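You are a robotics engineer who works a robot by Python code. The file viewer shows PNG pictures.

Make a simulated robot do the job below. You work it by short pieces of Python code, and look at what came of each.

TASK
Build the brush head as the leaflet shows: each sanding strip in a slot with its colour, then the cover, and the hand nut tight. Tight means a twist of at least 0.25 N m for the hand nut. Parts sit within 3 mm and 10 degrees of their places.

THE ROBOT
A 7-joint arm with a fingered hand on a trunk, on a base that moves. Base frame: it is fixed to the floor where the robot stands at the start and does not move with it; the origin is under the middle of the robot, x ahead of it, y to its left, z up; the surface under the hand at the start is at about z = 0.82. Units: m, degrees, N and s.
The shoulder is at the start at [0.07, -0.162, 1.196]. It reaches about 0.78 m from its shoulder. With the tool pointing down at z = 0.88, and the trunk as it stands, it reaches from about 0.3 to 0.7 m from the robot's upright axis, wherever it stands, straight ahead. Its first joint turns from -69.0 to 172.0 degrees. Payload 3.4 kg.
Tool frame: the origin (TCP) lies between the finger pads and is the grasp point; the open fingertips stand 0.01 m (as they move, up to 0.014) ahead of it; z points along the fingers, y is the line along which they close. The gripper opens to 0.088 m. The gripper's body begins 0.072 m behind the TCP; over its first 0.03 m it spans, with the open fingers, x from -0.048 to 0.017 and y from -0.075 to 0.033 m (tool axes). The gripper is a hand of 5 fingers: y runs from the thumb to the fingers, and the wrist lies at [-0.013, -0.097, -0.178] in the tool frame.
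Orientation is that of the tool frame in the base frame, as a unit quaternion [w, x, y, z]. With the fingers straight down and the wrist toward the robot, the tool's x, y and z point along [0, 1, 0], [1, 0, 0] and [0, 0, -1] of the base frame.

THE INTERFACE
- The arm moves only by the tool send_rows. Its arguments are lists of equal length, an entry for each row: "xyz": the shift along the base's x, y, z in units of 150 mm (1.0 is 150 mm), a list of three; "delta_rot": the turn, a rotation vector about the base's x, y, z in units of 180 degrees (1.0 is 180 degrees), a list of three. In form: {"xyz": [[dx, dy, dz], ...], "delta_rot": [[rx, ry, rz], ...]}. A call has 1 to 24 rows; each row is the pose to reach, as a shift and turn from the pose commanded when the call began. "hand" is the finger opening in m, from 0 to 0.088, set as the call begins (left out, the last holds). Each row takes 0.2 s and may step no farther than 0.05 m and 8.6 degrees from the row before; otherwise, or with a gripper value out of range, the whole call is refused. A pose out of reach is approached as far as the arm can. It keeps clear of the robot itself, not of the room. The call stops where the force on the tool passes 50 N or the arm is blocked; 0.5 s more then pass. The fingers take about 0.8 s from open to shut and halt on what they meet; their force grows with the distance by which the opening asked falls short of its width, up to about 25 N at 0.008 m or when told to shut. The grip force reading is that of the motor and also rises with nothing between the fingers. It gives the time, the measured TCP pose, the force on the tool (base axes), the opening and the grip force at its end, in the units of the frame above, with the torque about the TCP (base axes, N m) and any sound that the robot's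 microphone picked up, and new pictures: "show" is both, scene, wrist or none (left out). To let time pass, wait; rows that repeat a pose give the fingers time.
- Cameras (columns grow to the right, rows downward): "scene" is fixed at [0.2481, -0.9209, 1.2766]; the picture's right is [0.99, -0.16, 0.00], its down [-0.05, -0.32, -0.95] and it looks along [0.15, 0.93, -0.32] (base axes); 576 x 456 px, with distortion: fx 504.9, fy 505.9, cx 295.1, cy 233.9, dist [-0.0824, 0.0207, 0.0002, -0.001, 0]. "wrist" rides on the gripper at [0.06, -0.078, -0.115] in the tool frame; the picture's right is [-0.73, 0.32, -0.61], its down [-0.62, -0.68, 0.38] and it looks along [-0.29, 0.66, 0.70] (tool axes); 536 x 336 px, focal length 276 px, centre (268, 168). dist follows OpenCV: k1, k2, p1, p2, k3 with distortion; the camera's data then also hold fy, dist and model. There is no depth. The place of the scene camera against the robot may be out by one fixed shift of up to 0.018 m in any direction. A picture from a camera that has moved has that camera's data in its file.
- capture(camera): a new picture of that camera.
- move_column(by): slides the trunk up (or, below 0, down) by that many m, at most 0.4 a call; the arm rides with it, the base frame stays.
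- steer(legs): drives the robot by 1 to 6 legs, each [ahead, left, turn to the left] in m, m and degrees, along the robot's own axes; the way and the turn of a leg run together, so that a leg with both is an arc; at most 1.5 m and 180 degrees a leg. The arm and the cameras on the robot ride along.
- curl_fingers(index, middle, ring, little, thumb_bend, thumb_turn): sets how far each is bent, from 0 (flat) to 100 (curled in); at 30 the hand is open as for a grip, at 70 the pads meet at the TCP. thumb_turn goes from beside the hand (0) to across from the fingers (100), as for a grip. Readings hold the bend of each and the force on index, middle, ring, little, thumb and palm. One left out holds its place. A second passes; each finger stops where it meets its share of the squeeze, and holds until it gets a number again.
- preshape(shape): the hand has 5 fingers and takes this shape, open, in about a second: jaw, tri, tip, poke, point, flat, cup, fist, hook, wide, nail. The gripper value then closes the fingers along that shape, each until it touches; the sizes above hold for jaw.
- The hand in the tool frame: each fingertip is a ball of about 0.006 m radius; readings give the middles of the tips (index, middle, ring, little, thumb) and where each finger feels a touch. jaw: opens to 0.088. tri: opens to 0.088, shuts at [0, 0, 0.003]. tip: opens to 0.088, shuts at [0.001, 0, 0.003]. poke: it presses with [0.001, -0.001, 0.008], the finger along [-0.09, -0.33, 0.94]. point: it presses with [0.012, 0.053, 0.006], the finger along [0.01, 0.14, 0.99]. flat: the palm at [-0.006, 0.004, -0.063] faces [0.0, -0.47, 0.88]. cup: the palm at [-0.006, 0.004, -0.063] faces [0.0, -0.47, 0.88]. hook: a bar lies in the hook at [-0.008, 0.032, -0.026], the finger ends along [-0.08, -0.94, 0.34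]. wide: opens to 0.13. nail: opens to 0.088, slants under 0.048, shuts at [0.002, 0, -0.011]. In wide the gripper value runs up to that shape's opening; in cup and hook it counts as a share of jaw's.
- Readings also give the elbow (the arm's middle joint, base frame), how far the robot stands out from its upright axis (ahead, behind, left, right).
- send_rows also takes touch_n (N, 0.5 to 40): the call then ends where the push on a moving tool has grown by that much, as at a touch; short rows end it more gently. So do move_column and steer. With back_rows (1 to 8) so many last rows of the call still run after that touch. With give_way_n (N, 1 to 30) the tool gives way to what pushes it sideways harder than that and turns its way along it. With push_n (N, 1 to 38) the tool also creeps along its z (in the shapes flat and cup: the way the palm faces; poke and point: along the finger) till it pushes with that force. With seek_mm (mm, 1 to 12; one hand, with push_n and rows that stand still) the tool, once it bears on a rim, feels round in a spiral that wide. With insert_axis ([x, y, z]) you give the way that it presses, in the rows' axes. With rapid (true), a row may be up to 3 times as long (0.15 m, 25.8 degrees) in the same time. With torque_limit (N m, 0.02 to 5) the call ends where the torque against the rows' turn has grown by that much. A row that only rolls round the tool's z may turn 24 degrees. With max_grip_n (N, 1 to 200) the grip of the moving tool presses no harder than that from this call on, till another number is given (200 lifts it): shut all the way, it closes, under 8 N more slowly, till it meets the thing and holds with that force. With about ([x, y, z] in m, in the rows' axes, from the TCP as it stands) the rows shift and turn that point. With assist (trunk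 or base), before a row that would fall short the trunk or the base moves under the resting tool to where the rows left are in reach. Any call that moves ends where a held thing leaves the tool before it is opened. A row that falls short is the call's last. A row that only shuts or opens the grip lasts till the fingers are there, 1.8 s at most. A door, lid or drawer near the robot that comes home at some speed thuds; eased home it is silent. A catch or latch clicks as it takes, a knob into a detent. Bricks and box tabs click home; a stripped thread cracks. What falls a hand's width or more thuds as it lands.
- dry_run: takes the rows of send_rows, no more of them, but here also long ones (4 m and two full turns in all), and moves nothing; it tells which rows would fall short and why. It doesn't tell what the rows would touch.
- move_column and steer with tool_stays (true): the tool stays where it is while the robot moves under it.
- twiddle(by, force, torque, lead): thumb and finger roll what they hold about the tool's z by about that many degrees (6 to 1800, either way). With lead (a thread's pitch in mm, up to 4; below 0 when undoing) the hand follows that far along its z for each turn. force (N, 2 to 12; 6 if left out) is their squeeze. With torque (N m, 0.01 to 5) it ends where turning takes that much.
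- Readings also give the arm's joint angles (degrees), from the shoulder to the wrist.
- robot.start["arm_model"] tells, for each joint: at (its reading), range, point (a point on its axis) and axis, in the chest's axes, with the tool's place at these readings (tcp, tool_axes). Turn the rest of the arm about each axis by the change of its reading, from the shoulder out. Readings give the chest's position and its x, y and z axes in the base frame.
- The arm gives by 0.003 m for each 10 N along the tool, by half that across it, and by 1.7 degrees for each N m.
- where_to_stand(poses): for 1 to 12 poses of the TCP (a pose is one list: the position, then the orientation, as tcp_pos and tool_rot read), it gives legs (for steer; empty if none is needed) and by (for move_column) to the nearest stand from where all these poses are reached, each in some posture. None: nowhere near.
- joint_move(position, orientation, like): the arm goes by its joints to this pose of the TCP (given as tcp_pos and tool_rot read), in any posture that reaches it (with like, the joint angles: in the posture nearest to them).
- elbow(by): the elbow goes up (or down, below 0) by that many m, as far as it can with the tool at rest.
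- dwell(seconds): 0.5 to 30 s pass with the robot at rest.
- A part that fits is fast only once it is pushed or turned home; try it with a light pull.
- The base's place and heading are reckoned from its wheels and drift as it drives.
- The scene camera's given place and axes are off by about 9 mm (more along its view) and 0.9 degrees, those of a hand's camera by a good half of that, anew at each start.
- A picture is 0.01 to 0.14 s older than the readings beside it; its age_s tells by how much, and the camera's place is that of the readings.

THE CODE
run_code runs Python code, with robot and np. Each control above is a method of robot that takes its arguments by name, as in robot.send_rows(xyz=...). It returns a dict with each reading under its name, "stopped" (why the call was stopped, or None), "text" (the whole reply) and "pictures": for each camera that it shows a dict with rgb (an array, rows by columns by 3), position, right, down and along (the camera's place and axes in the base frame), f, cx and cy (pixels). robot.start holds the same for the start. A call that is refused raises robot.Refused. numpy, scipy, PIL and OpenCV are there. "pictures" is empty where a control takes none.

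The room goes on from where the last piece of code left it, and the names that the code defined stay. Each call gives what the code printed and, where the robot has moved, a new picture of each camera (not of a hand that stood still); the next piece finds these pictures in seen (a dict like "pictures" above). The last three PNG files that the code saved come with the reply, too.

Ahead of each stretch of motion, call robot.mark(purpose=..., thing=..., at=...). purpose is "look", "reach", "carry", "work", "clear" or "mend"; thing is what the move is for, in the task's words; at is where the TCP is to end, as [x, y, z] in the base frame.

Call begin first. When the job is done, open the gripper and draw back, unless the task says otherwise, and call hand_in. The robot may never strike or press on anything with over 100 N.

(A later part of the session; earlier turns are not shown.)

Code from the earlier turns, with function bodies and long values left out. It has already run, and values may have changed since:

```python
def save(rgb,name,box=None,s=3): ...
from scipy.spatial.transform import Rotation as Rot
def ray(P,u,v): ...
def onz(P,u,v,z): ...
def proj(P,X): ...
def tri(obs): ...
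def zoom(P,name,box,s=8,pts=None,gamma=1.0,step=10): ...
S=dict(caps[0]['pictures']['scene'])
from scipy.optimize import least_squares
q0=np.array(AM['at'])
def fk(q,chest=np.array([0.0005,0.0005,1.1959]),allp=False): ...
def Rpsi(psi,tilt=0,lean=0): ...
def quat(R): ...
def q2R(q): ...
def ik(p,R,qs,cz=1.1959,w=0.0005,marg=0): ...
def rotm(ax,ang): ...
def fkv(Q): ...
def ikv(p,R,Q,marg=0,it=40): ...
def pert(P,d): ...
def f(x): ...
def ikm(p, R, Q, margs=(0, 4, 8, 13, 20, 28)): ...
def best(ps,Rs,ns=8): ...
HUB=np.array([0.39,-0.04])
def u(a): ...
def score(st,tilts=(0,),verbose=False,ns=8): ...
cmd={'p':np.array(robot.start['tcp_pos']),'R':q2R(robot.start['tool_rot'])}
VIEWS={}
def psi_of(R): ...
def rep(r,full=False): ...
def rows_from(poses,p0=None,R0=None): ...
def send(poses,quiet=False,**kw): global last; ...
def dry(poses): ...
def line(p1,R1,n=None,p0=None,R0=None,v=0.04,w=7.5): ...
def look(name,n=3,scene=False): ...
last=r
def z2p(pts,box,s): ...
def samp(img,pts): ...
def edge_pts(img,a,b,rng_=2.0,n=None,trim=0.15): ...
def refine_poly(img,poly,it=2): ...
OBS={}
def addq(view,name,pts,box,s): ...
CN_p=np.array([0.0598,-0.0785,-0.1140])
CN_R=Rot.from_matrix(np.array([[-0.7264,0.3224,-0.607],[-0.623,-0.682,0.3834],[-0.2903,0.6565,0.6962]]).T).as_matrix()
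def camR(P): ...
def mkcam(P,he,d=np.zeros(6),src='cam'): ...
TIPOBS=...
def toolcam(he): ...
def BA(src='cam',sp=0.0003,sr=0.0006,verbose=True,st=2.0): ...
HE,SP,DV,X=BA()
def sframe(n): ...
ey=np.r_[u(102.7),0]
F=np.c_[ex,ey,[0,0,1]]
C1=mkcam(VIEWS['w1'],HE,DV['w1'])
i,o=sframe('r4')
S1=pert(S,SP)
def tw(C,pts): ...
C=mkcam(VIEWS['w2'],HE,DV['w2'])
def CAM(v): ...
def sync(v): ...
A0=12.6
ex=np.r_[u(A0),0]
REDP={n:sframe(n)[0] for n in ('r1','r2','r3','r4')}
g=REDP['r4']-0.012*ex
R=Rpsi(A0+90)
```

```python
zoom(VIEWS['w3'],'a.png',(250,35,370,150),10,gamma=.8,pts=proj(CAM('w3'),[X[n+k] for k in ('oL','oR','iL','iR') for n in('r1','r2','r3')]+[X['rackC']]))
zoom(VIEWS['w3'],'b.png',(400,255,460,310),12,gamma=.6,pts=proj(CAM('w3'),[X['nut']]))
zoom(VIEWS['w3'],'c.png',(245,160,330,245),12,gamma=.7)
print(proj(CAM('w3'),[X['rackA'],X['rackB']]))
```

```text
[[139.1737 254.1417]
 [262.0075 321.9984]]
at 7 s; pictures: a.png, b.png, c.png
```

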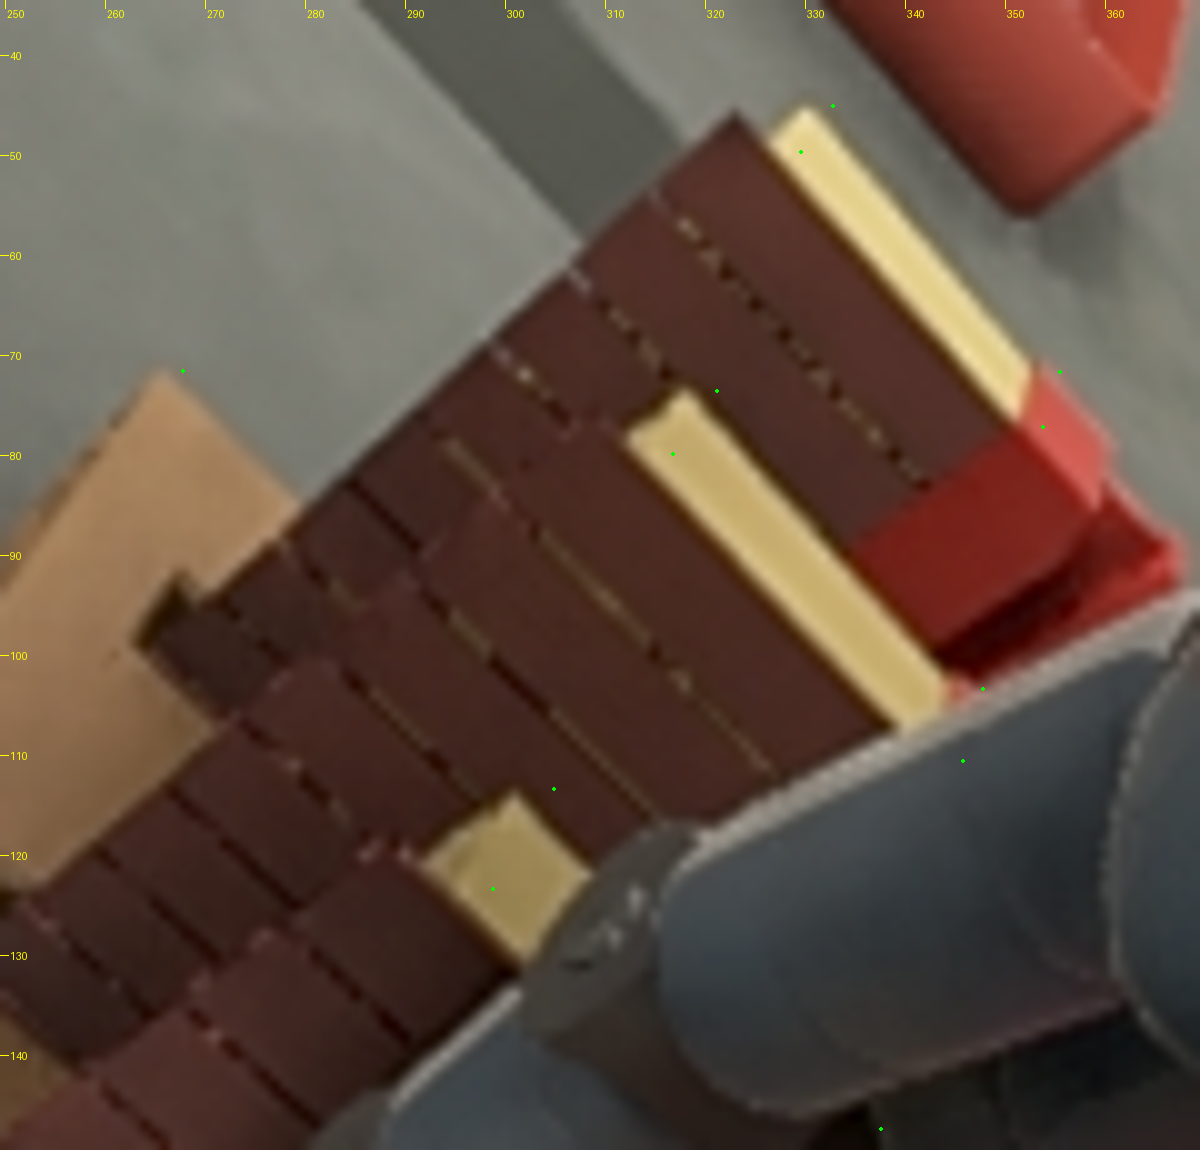

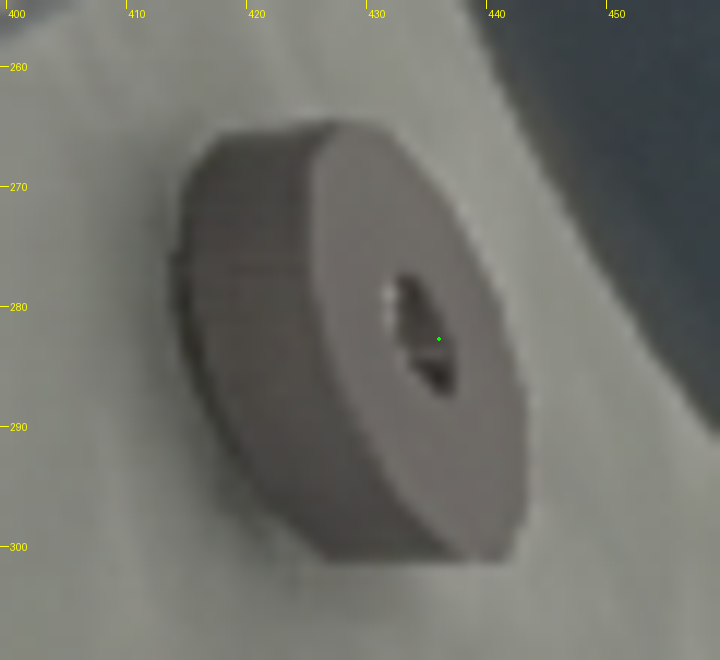

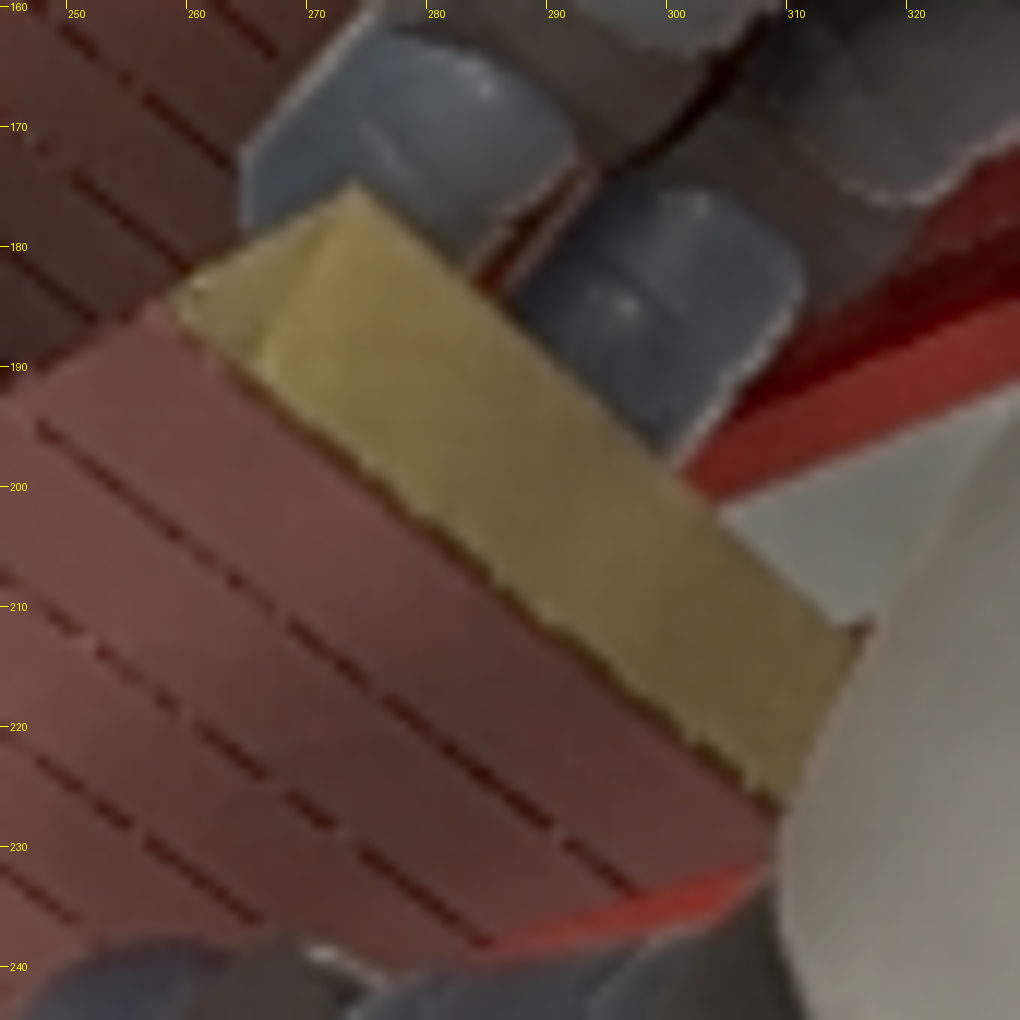

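```python
OBS.pop(('w2','rackA'))
def addp(v,box,s,**kw):
    for k,p in kw.items(): OBS[v,k]=z2p(p,box,s)
addp('w3',(250,35),10,r1oL=(807,104),r1oR=(767,145),r1iL=(1035,372),r1iR=(1018,424),r2oL=(686,390),r2oR=(636,447),r3oL=(515,790),rackC=(162,368))
addp('w3',(400,255),12,nut=(422,334))
addp('w3',(245,160),12,r4oL=(354,180),r4oR=(256,375),r4iL=(846,628))
addp('w3',(130,130),6,rackA=(65,722),rackB=(768,1157))
CMDP={'w0':(0.2742,0.1902,1.2509),'w1':(0.281,0.165,1.10),'w2':(0.285,0.152,0.985),'w3':(0.279,0.1469,0.912)}
for sp,sr in ((0.0003,0.0006),(0.0015,0.002)):
    HE,SP,DV,X=BA(sp=sp,sr=sr)
    for v in CMDP: print(v,'fit-cmd',((CAM(v)['tp']-CMDP[v])*1000).round(1),'fk-cmd',((fk(VIEWS[v].get('q',q0))[0]-CMDP[v])*1000).round(1))
C=CAM('w3');i,o=sframe('r4');print('strip in tool',C['tR'].T@(i-C['tp']),C['tR'].T@(o-C['tp']));print(last['fingertips'],last['chest position'],last['robot x, y, heading'])
```

```text
cam cost 31.529239151865852 n 103 
he [-0.001   0.0009  0.0083  0.0043 -0.0007  0.0061  0.0011 -0.1278 -0.0491] 
sd [0.0011 0.0012 0.0013 0.0026 0.0029 0.0071 0.0029 0.4567 0.4613] 
s [ 0.0187 -0.0379 -0.0102 -0.0089  0.0001  0.0037]
[[ 0.     -0.      0.     -0.0001  0.      0.0001]
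 [-0.0001  0.0001 -0.      0.     -0.     -0.0002]
 [-0.0007 -0.0004 -0.0001 -0.0001  0.      0.0001]
 [ 0.0007  0.0004  0.0001  0.      0.0001 -0.    ]]
tip res [ 1.4913  1.4246 -1.4513 -0.359   1.4913  1.4246 -1.4513 -0.359 ]
w0 fit-cmd [-0.1  0.5 -0.8] fk-cmd [ 0.7  1.3 -0.6]
w1 fit-cmd [2.2 0.6 0.3] fk-cmd [ 2.2  1.8 -0. ]
w2 fit-cmd [ 2.5 -0.2 -1.2] fk-cmd [2.  1.1 0.4]
w3 fit-cmd [ 0.7 -1.3 -1.2] fk-cmd [0.9 0.1 0.7]
cam cost 25.452272029187977 n 103 
he [-0.0009  0.0005  0.0082  0.0038 -0.0032  0.0057  0.0012 -0.0204 -0.032 ] 
sd [0.0014 0.0017 0.0018 0.0033 0.0036 0.0071 0.003  0.4579 0.4692] 
s [ 0.0184 -0.0294 -0.0085 -0.0109 -0.0014  0.004 ]
[[ 0.0003 -0.0002 -0.0002 -0.0001  0.0004  0.0003]
 [-0.0003 -0.0001 -0.0002  0.0001 -0.0004 -0.0012]
 [-0.001  -0.0004 -0.      0.0001 -0.0001  0.0001]
 [ 0.0007  0.0009  0.0005 -0.0003 -0.      0.0002]]
tip res [ 1.2902  1.1169 -1.706  -0.6529  1.2902  1.1169 -1.706  -0.6529]
w0 fit-cmd [ 0.2  0.3 -1. ] fk-cmd [ 0.7  1.3 -0.6]
w1 fit-cmd [2.  0.4 0.2] fk-cmd [ 2.2  1.8 -0. ]
w2 fit-cmd [ 2.1 -0.1 -1. ] fk-cmd [2.  1.1 0.4]
w3 fit-cmd [ 0.6 -0.8 -0.8] fk-cmd [0.9 0.1 0.7]
strip in tool [-0.0141  0.0005 -0.0143] [ 0.0163  0.0009 -0.0149]
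[[0.0068, 0.0219, 0.0032], [-0.0066, 0.0219, 0.0027], [-0.021, -0.0063, -0.0463], [-0.0301, -0.0067, -0.0516], [-0.0005, -0.0212, 0.0013]] [-0.0003, -0.001, 1.1956] [-0.0001, -0.0039, 0.1]
at 7 s; pictures: none, as the robot has not moved
```

```python
r=send([(cmd['p'],cmd['R'])],hand=0.0,max_grip_n=20);print(r['text'])
look('w4');zoom(VIEWS['w4'],'a.png',(130,130,330,336),6,gamma=.8,pts=proj(CAM('w3'),[X['r4'+k] for k in ('oL','oR','iL','iR')]))
```

```text
t 8.5 stop None p [0.2789, 0.1442, 0.9118] psi 102.4 z [-0.002 -0.    -1.   ] F [-0.6, 0.8, 0.1] T [0.05, -0.02, 0.02] w 0.0074 g 20.4 ff [6.3, 7.2, 0.0, 0.1, 13.2, 0.0] q [100.1, 3.2, -122.7, 118.8, -116.6, 21.9, -151.7]
time_s: 8.5
tcp_pos: [0.2789, 0.1442, 0.9118]
tool_rot: [-0.001, -0.108, 0.994, 0.0]
contact_force: [-0.6, 0.8, 0.1]
mean force: [0.2, 0.09, 0.37]
wrist_torque: [0.05, -0.02, 0.02]
gripper_width: 0.0074
grip_force: 20.4
shape: tri
bend: [68.0, 68.0, 97.0, 97.0, 66.0, 100.0]
finger forces: [6.3, 7.2, 0.0, 0.1, 13.2, 0.0]
fingertips: [[0.0072, 0.0087, 0.0033], [-0.0087, 0.0082, 0.0026], [-0.0204, -0.0056, -0.0486], [-0.0304, -0.0074, -0.0526], [0.0001, -0.0106, 0.0021]]
touch: [[0.0065, 0.0051, 0.0032], [-0.0072, 0.0037, 0.0033], -, -, [-0.0007, -0.0069, 0.0018]]
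joint angles: [100.1, 3.2, -122.7, 118.8, -116.6, 21.9, -151.7]
elbow: [0.3784, -0.1563, 1.2362]
joints allow a turn about the tool's z of: [90.0, 0.0]
trunk travel left (down, up): [-0.682, 0.258]
robot x, y, heading: [-0.0001, -0.0039, 0.1]
stands out: [0.442, 0.261, 0.261, 0.261]
chest position: [-0.0003, -0.0009, 1.1956]
chest axes: [[1.0, 0.0, -0.0008], [0.0, 1.0, 0.0006], [0.0008, -0.0006, 1.0]]
at 8 s; pictures: scene, wrist, a.png
```

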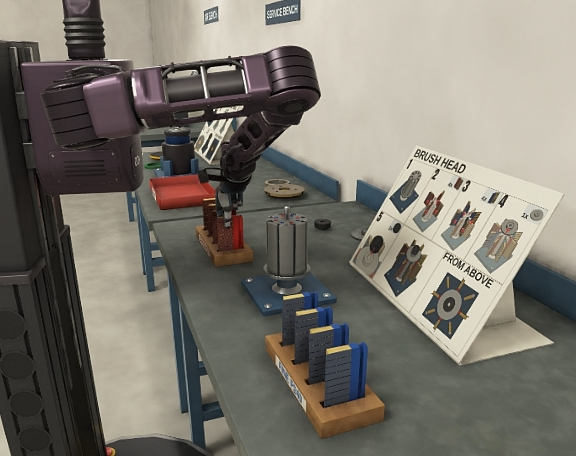

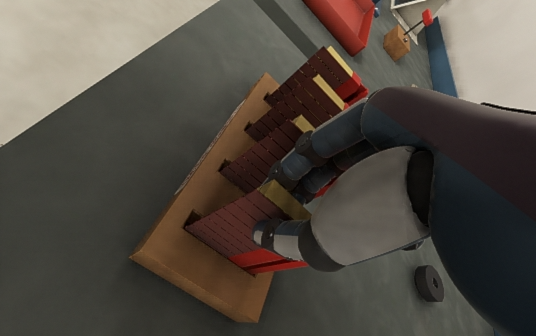

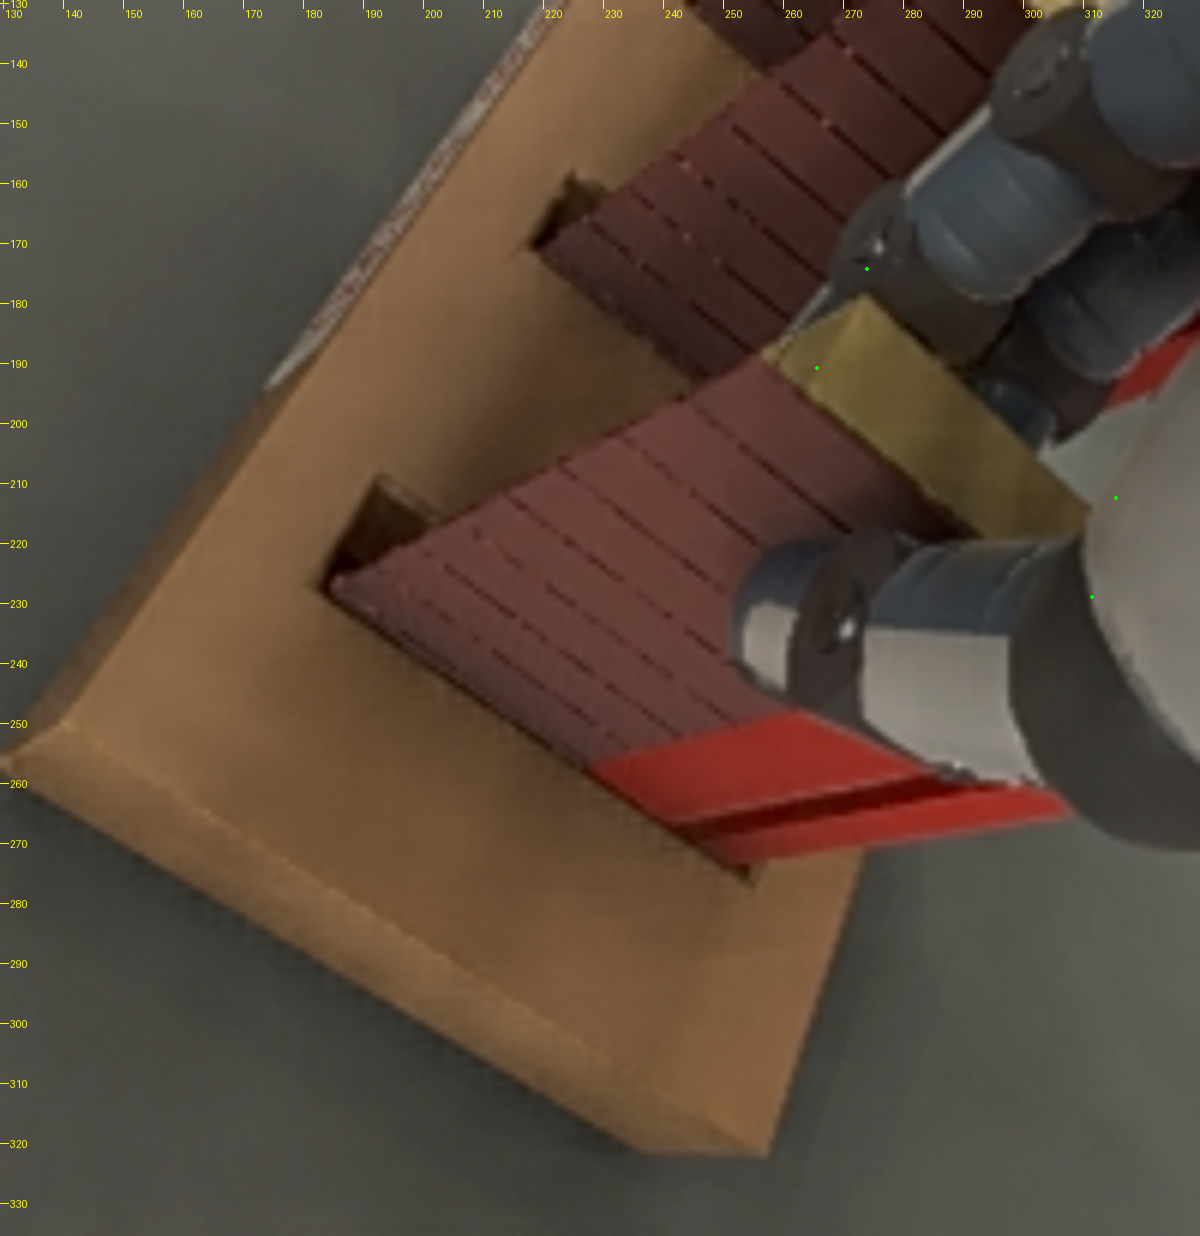

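```python
robot.mark(purpose='carry',thing='red sanding strip',at=[*(HUB+0.064*u(103)),0.962])
r=robot.move_column(by=0.13);last=r;rep(r)
cmd['p']=cmd['p']+[0,0,0.13]
look('w5',scene=True);sync('w5')
zoom(VIEWS['w5'],'a.png',(150,150,330,300),8,gamma=.8)
def P_(xy,z,psi): return (np.r_[xy[:2],z],Rpsi(psi))
def slot(phi,z,g='B'): return P_(HUB+.064*u(phi),z,phi+(-90 if g=='B' else 90))
def pk(n,z): return P_(REDP[n][:2]-.012*u(A0),z,A0+90)
dry([slot(103,1.09),slot(103,.96),slot(103,1.02),pk('r3',.99),pk('r3',.91),pk('r3',1.04),P_((.36,.1),1.1,13),slot(13,1.09),slot(13,.96),slot(13,1.03),P_((.36,.08),1.05,-167),pk('r2',.99),pk('r2',.91),pk('r2',1.04),slot(-77,1.1),slot(-77,.96),slot(-77,1.04),pk('r1',.99),pk('r1',.91),pk('r1',1.04),slot(193,1.1),slot(193,.96)][:14])
```

```text
t 10.6 stop None p [0.2802, 0.1457, 1.0408] psi 102.4 z [-0.002 -0.    -1.   ] F [-1.8, -0.4, 0.1] T [-0.05, 0.0, 0.0] w 0.0056 g 20.3 ff [9.2, 9.8, 0.0, 0.0, 19.0, 0.0] q [100.4, 3.0, -122.8, 118.8, -116.4, 21.6, -151.6]
actual-cmd mm [ 1.3  1.2 -0.6] deg [ 0.01  0.08 -0.04]
would fall short: row 11, 12 (row 11: joint 3, 5 at its end (1 is at the shoulder); short by 0.049 m and 96.0 degrees; another posture of the arm reaches the last pose; with assist the robot looks for a place from which the rows are in reach)
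fingertips at the last pose, as now bent (base frame): [[0.249, 0.253, 1.038], [0.265, 0.257, 1.038], [0.28, 0.247, 1.095], [0.29, 0.248, 1.099], [0.261, 0.237, 1.039]]
at 11 s; pictures: scene, wrist, a.png
```

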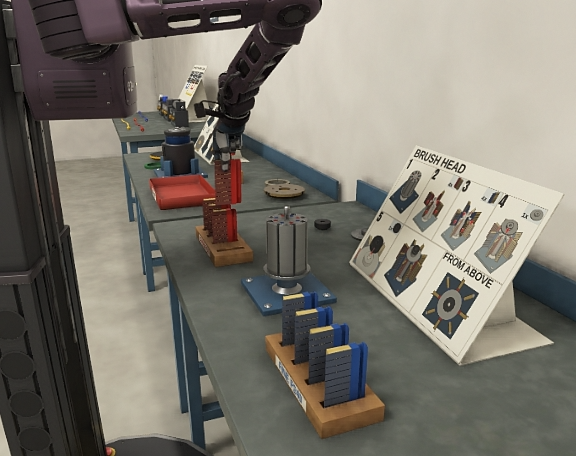

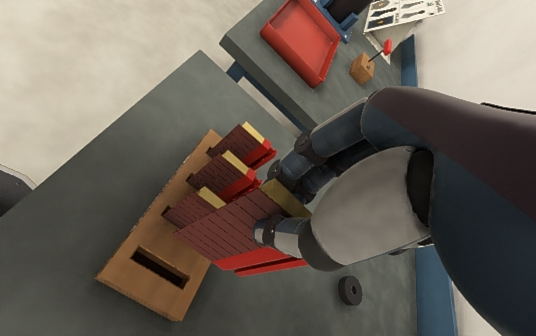

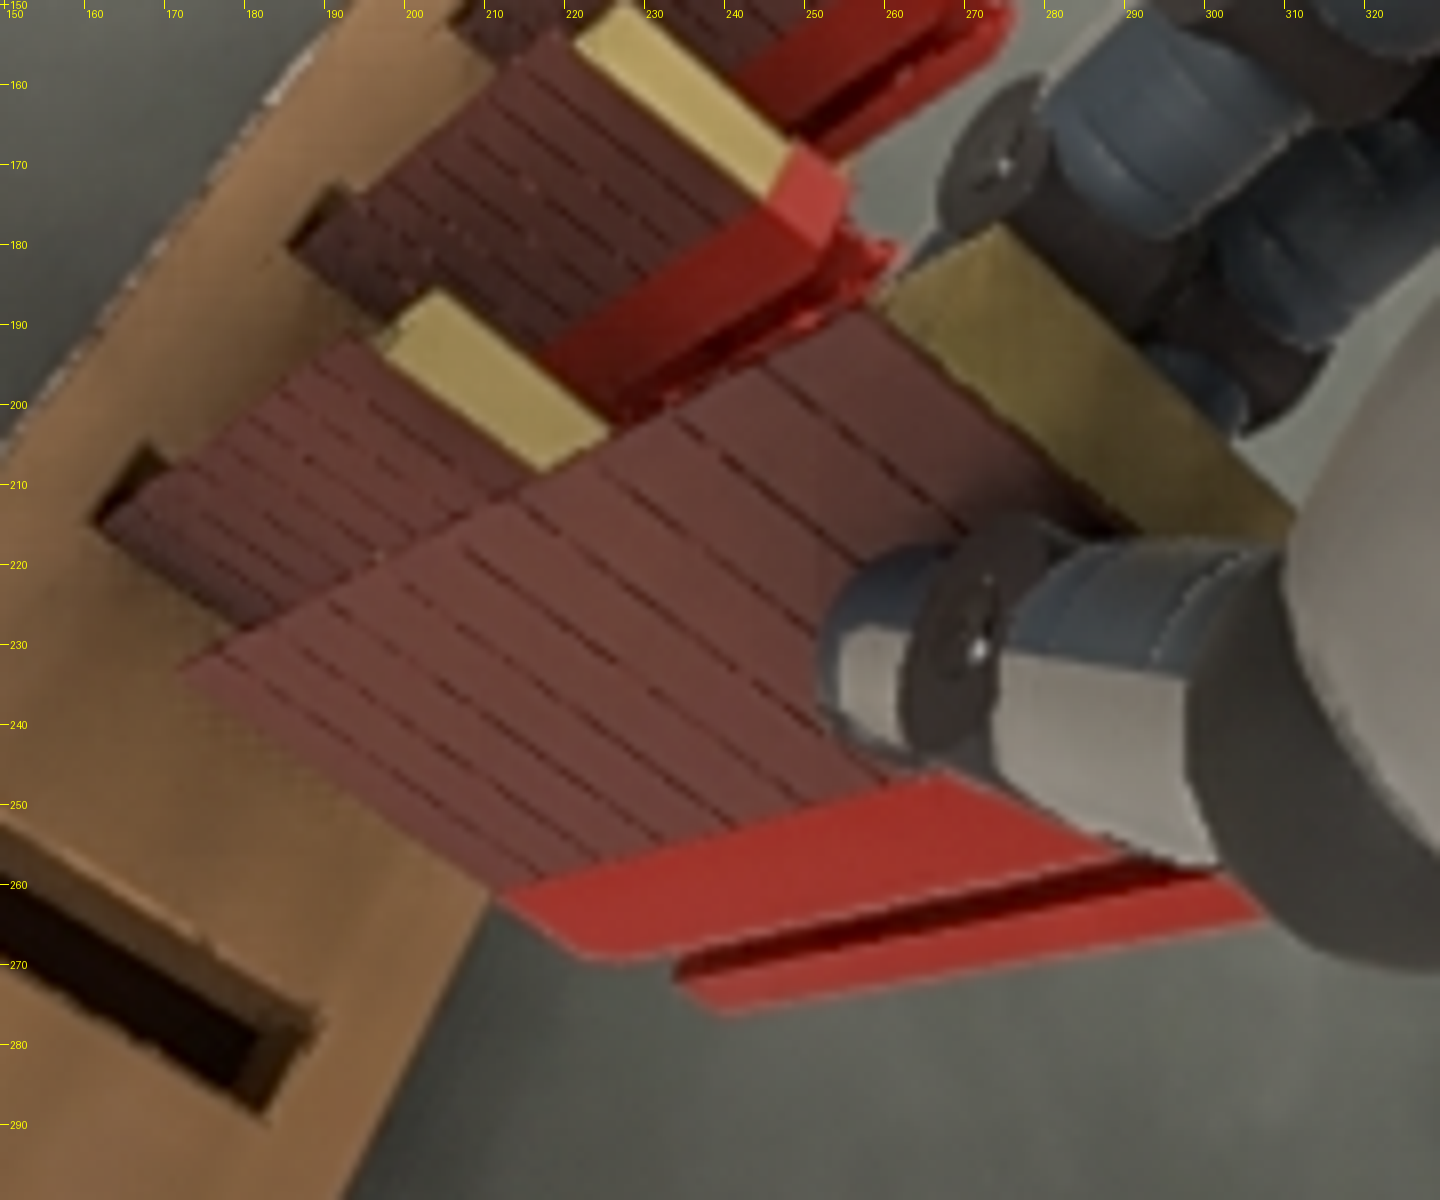

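```python
def spline(wps,n,psi0=None):
    # wps: list of (xyz, psi); smooth path from the commanded pose, even steps
    from scipy.interpolate import PchipInterpolator
    a0=psi_of(cmd['R']) if psi0 is None else psi0
    a0+=360*np.round((wps[0][1]-a0)/360)
    Y=np.array([np.r_[cmd['p'],a0]]+[np.r_[p,a] for p,a in wps])
    def ln(Y): d=np.diff(Y,axis=0);return np.maximum(np.linalg.norm(d[:,:3],axis=1)/0.045,np.abs(d[:,3])/8.0)
    s=np.r_[0,np.cumsum(ln(Y))];Z=PchipInterpolator(s,Y)(np.linspace(0,s[-1],400));s=np.r_[0,np.cumsum(ln(Z))]
    n=n or int(np.ceil(s[-1]+0.6))
    t=np.arange(1,n+1)/n
    if n>3:
        w=np.ones(n);w[0]=0.75;w[-1]=0.6
        if (w/w.sum()*s[-1]).max()<1.06:t=np.cumsum(w)/w.sum()
    Z=np.array([np.interp(t*s[-1],s,Z[:,k]) for k in range(4)]).T
    return [(z[:3],Rpsi(z[3])) for z in Z]
path=spline([((0.33,0.085,1.095),58),((*(HUB+.066*u(102.6)),1.105),12.6)],None);print(len(path))
send(path);look('w6',scene=True);sync('w6')
zoom(VIEWS['w6'],'a.png',(150,170,330,336),8,gamma=.8)
zoom(VIEWS['w6s'],'b.png',(240,120,330,240),10,gamma=.8)
```

```text
12
t 13.9 stop None p [0.373, 0.0246, 1.1058] psi 12.5 z [ 0.002 -0.004 -1.   ] F [-0.7, 0.2, -0.5] T [0.01, 0.01, -0.01] w 0.0053 g 19.9 ff [9.0, 10.4, 0.0, 0.0, 19.3, 0.1] q [106.6, 16.9, -116.9, 137.2, -131.4, 77.8, -62.5]
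actual-cmd mm [-1.3 -1.3  0.6] deg [-0.26 -0.16  0.01]
at 14 s; pictures: scene, wrist, a.png, b.png
```

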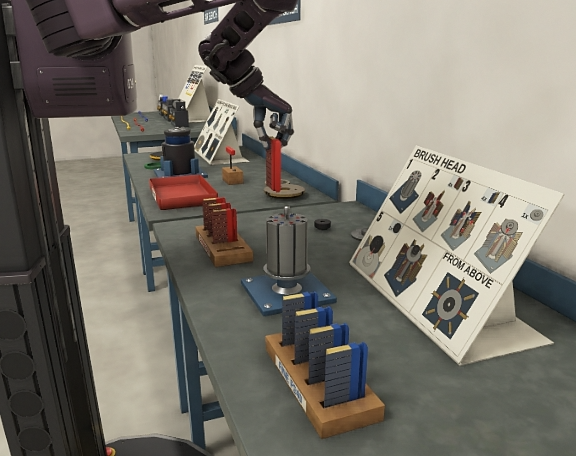

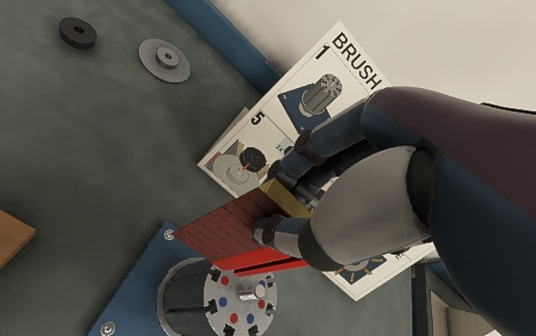

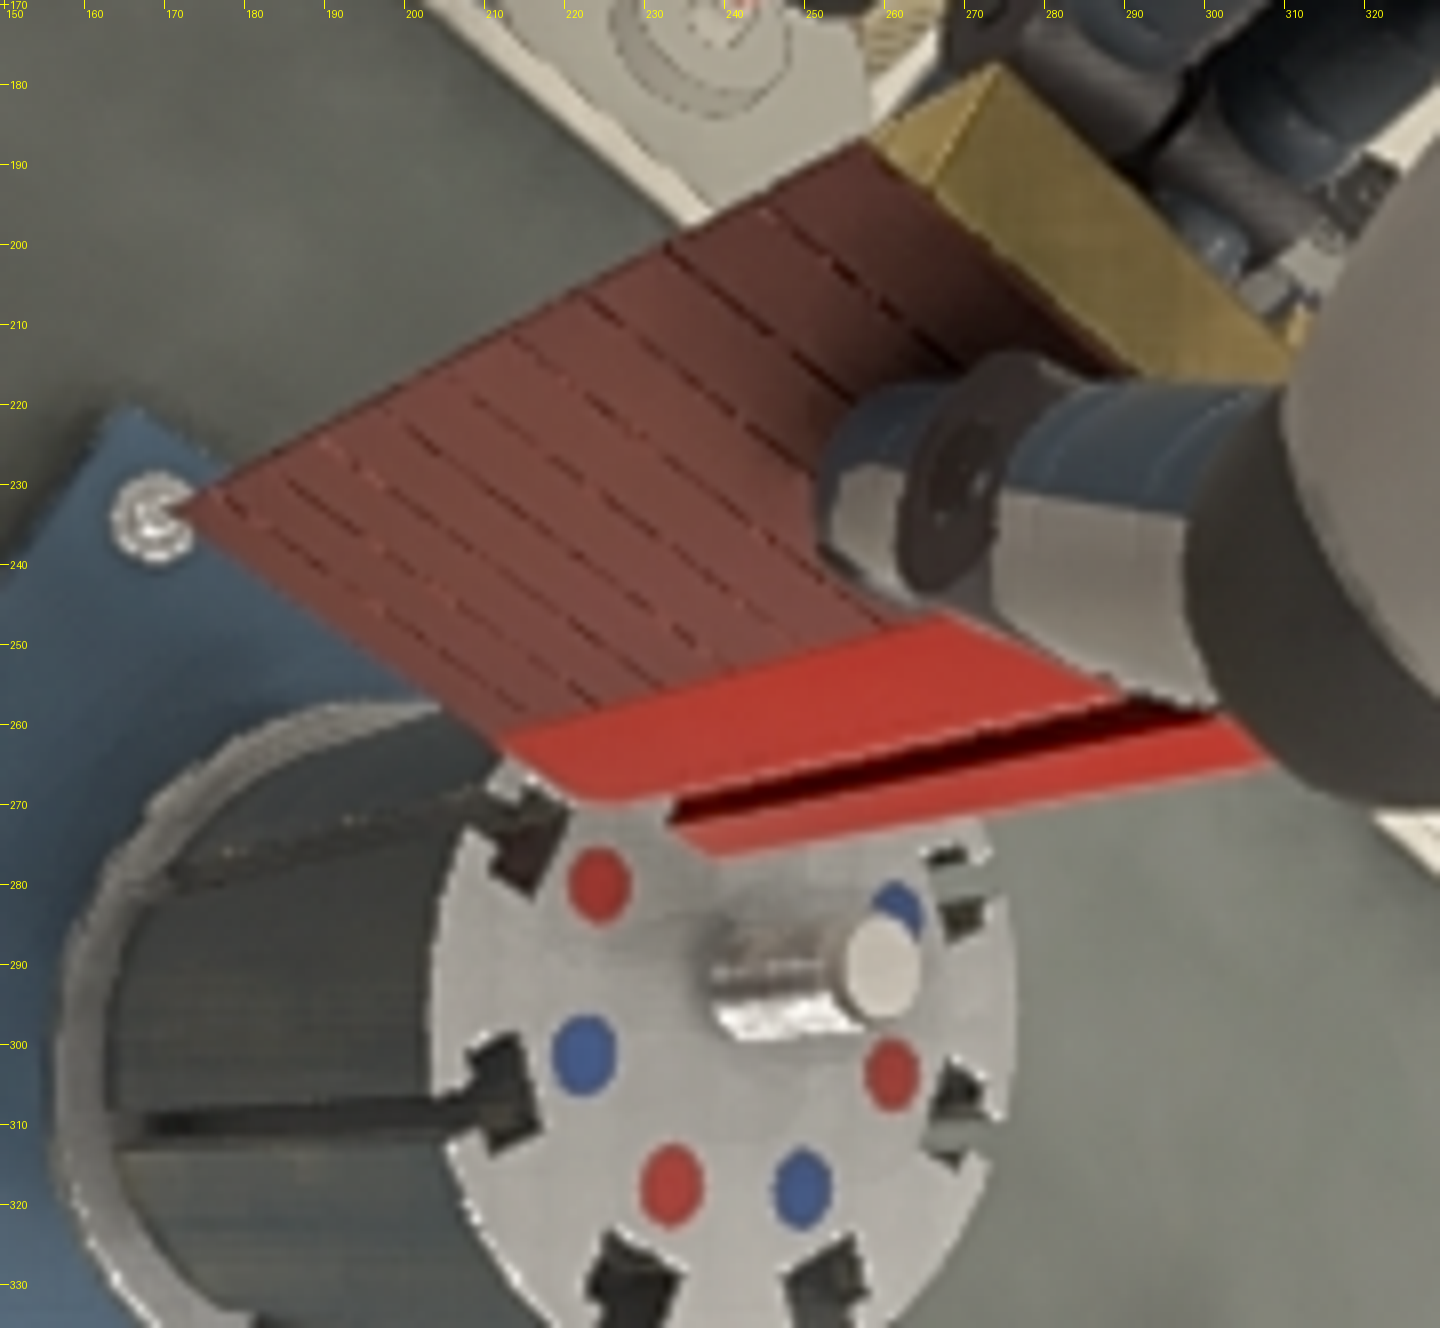

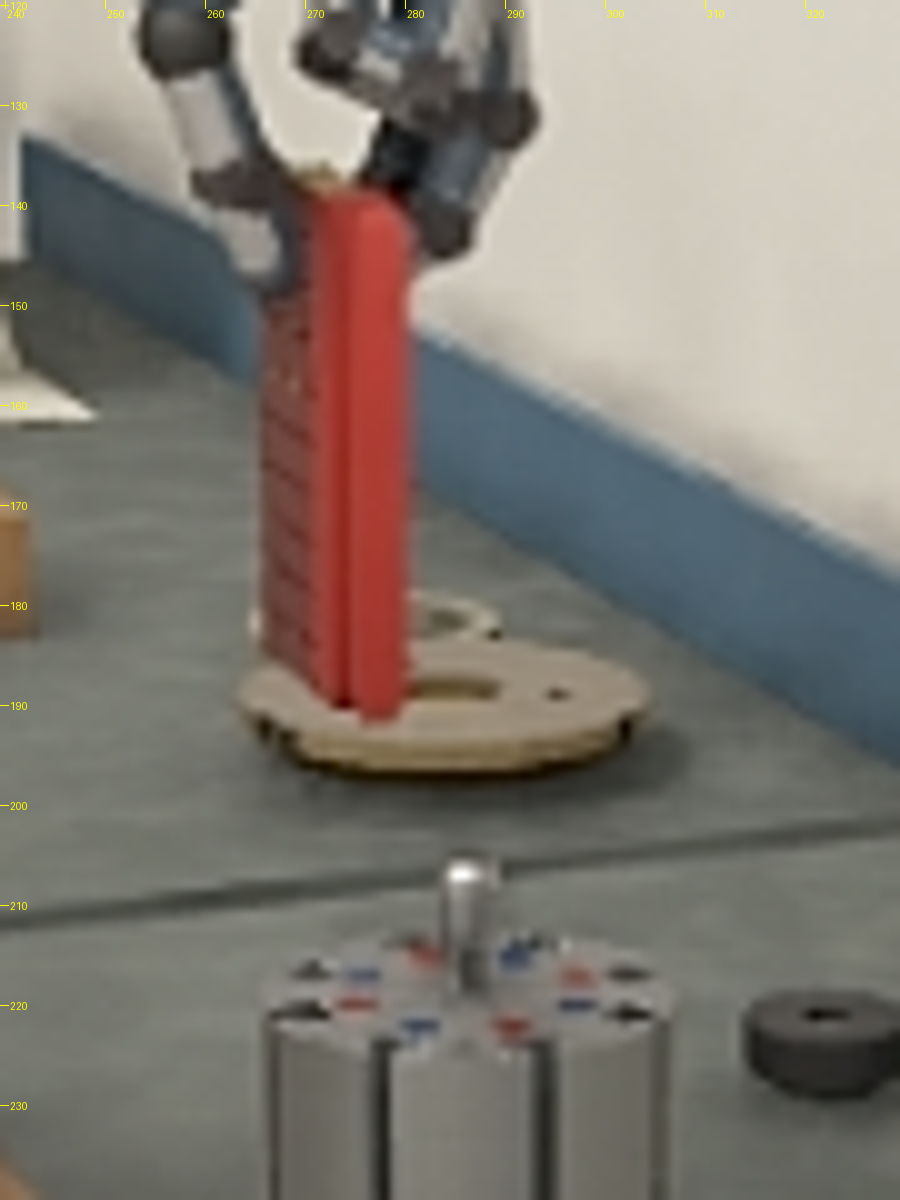

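```python
def blob(img,p,r,col):
    u0,v0=p;ys,xs=np.mgrid[int(v0-r):int(v0+r)+2,int(u0-r):int(u0+r)+2];m=(xs-u0)**2+(ys-v0)**2<=r*r
    m&=(ys<img.shape[0])&(ys>=0)&(xs>=0)&(xs<img.shape[1]);ys=ys[m];xs=xs[m];I=img[ys,xs].astype(float)
    w=I[:,0]-(I[:,1]+I[:,2])/2 if col=='red' else I[:,2]-(I[:,0]+I[:,1])/2
    lo=np.percentile(w,20);w=np.clip((w-lo)/(np.percentile(w,92)-lo),0,1);w[w<0.15]=0
    return np.array([(w*xs).sum(),(w*ys).sum()])/w.sum(),w.sum()
def dcol(k): return 'red' if k%2==0 else 'blue'   # slot k at A0+45k
for k,p in {2:(224.3,280),3:(222.3,301.3),4:(233.3,317.7),5:(249.6,318),6:(260.8,303.7)}.items():
    c,a=blob(VIEWS['w6']['rgb'],p,7,dcol(k));OBS['w6',f'd{k}']=c;print(k,c,a)
for k,p in {6:(290.5,222.3),5:(281.3,222.3),4:(275.3,219.9),3:(275.7,216.7),2:(282,214.8),1:(291,214.9),0:(297,217),7:(297,220)}.items():
    c,a=blob(S['rgb'],p,2.8,dcol(k));OBS['S',f'd{k}']=c;print(k,c,a)
OBS['w6','stud']=z2p((882,967),(150,170),8);OBS['S','stud']=np.array([286.3,206.6])
addp('w6',(150,170),8,sc3=(155,517));OBS['w0','sc3']=z2p((224,130),(200,230),7)
addq('w5','r2',[(622,0),(574,45),(766,204),(793,152)],(150,150),8)
addp('w5',(150,150),8,r3oL=(437,287),r3oR=(383,355))
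zoom(VIEWS['w6'],'a.png',(50,5,200,90),10,gamma=.7,pts=proj(CAM('w6'),[X['nut'],X['cover']]))
zoom(VIEWS['w6'],'b.png',(0,200,140,336),8,gamma=.7,pts=proj(CAM('w6'),[X['sc1'],X['rackB'],X['pl1']]))
zoom(VIEWS['w5'],'c.png',(80,110,380,336),5,gamma=.7,pts=proj(CAM('w5'),[X[k] for k in X]))
```

```text
2 [224.4082 280.2672] 53.93052973977695
3 [222.5758 301.5267] 58.04612850082373
4 [233.4668 317.8717] 57.78888888888889
5 [249.8288 318.3457] 51.40350877192982
6 [261.1215 303.9435] 47.017211274632075
6 [290.6369 222.254 ] 9.50943396226415
5 [281.2374 222.3739] 9.36111111111111
4 [275.0554 219.987 ] 9.11172741679873
3 [275.6639 217.    ] 9.76
2 [281.9978 215.3353] 8.979495268138802
1 [291.084  215.2614] 8.886024423337854
0 [297.2441 217.154 ] 8.791666666666664
7 [297.1713 220.2586] 7.193798449612401
w5 r2 0.65
at 14 s; pictures: a.png, b.png, c.png
```

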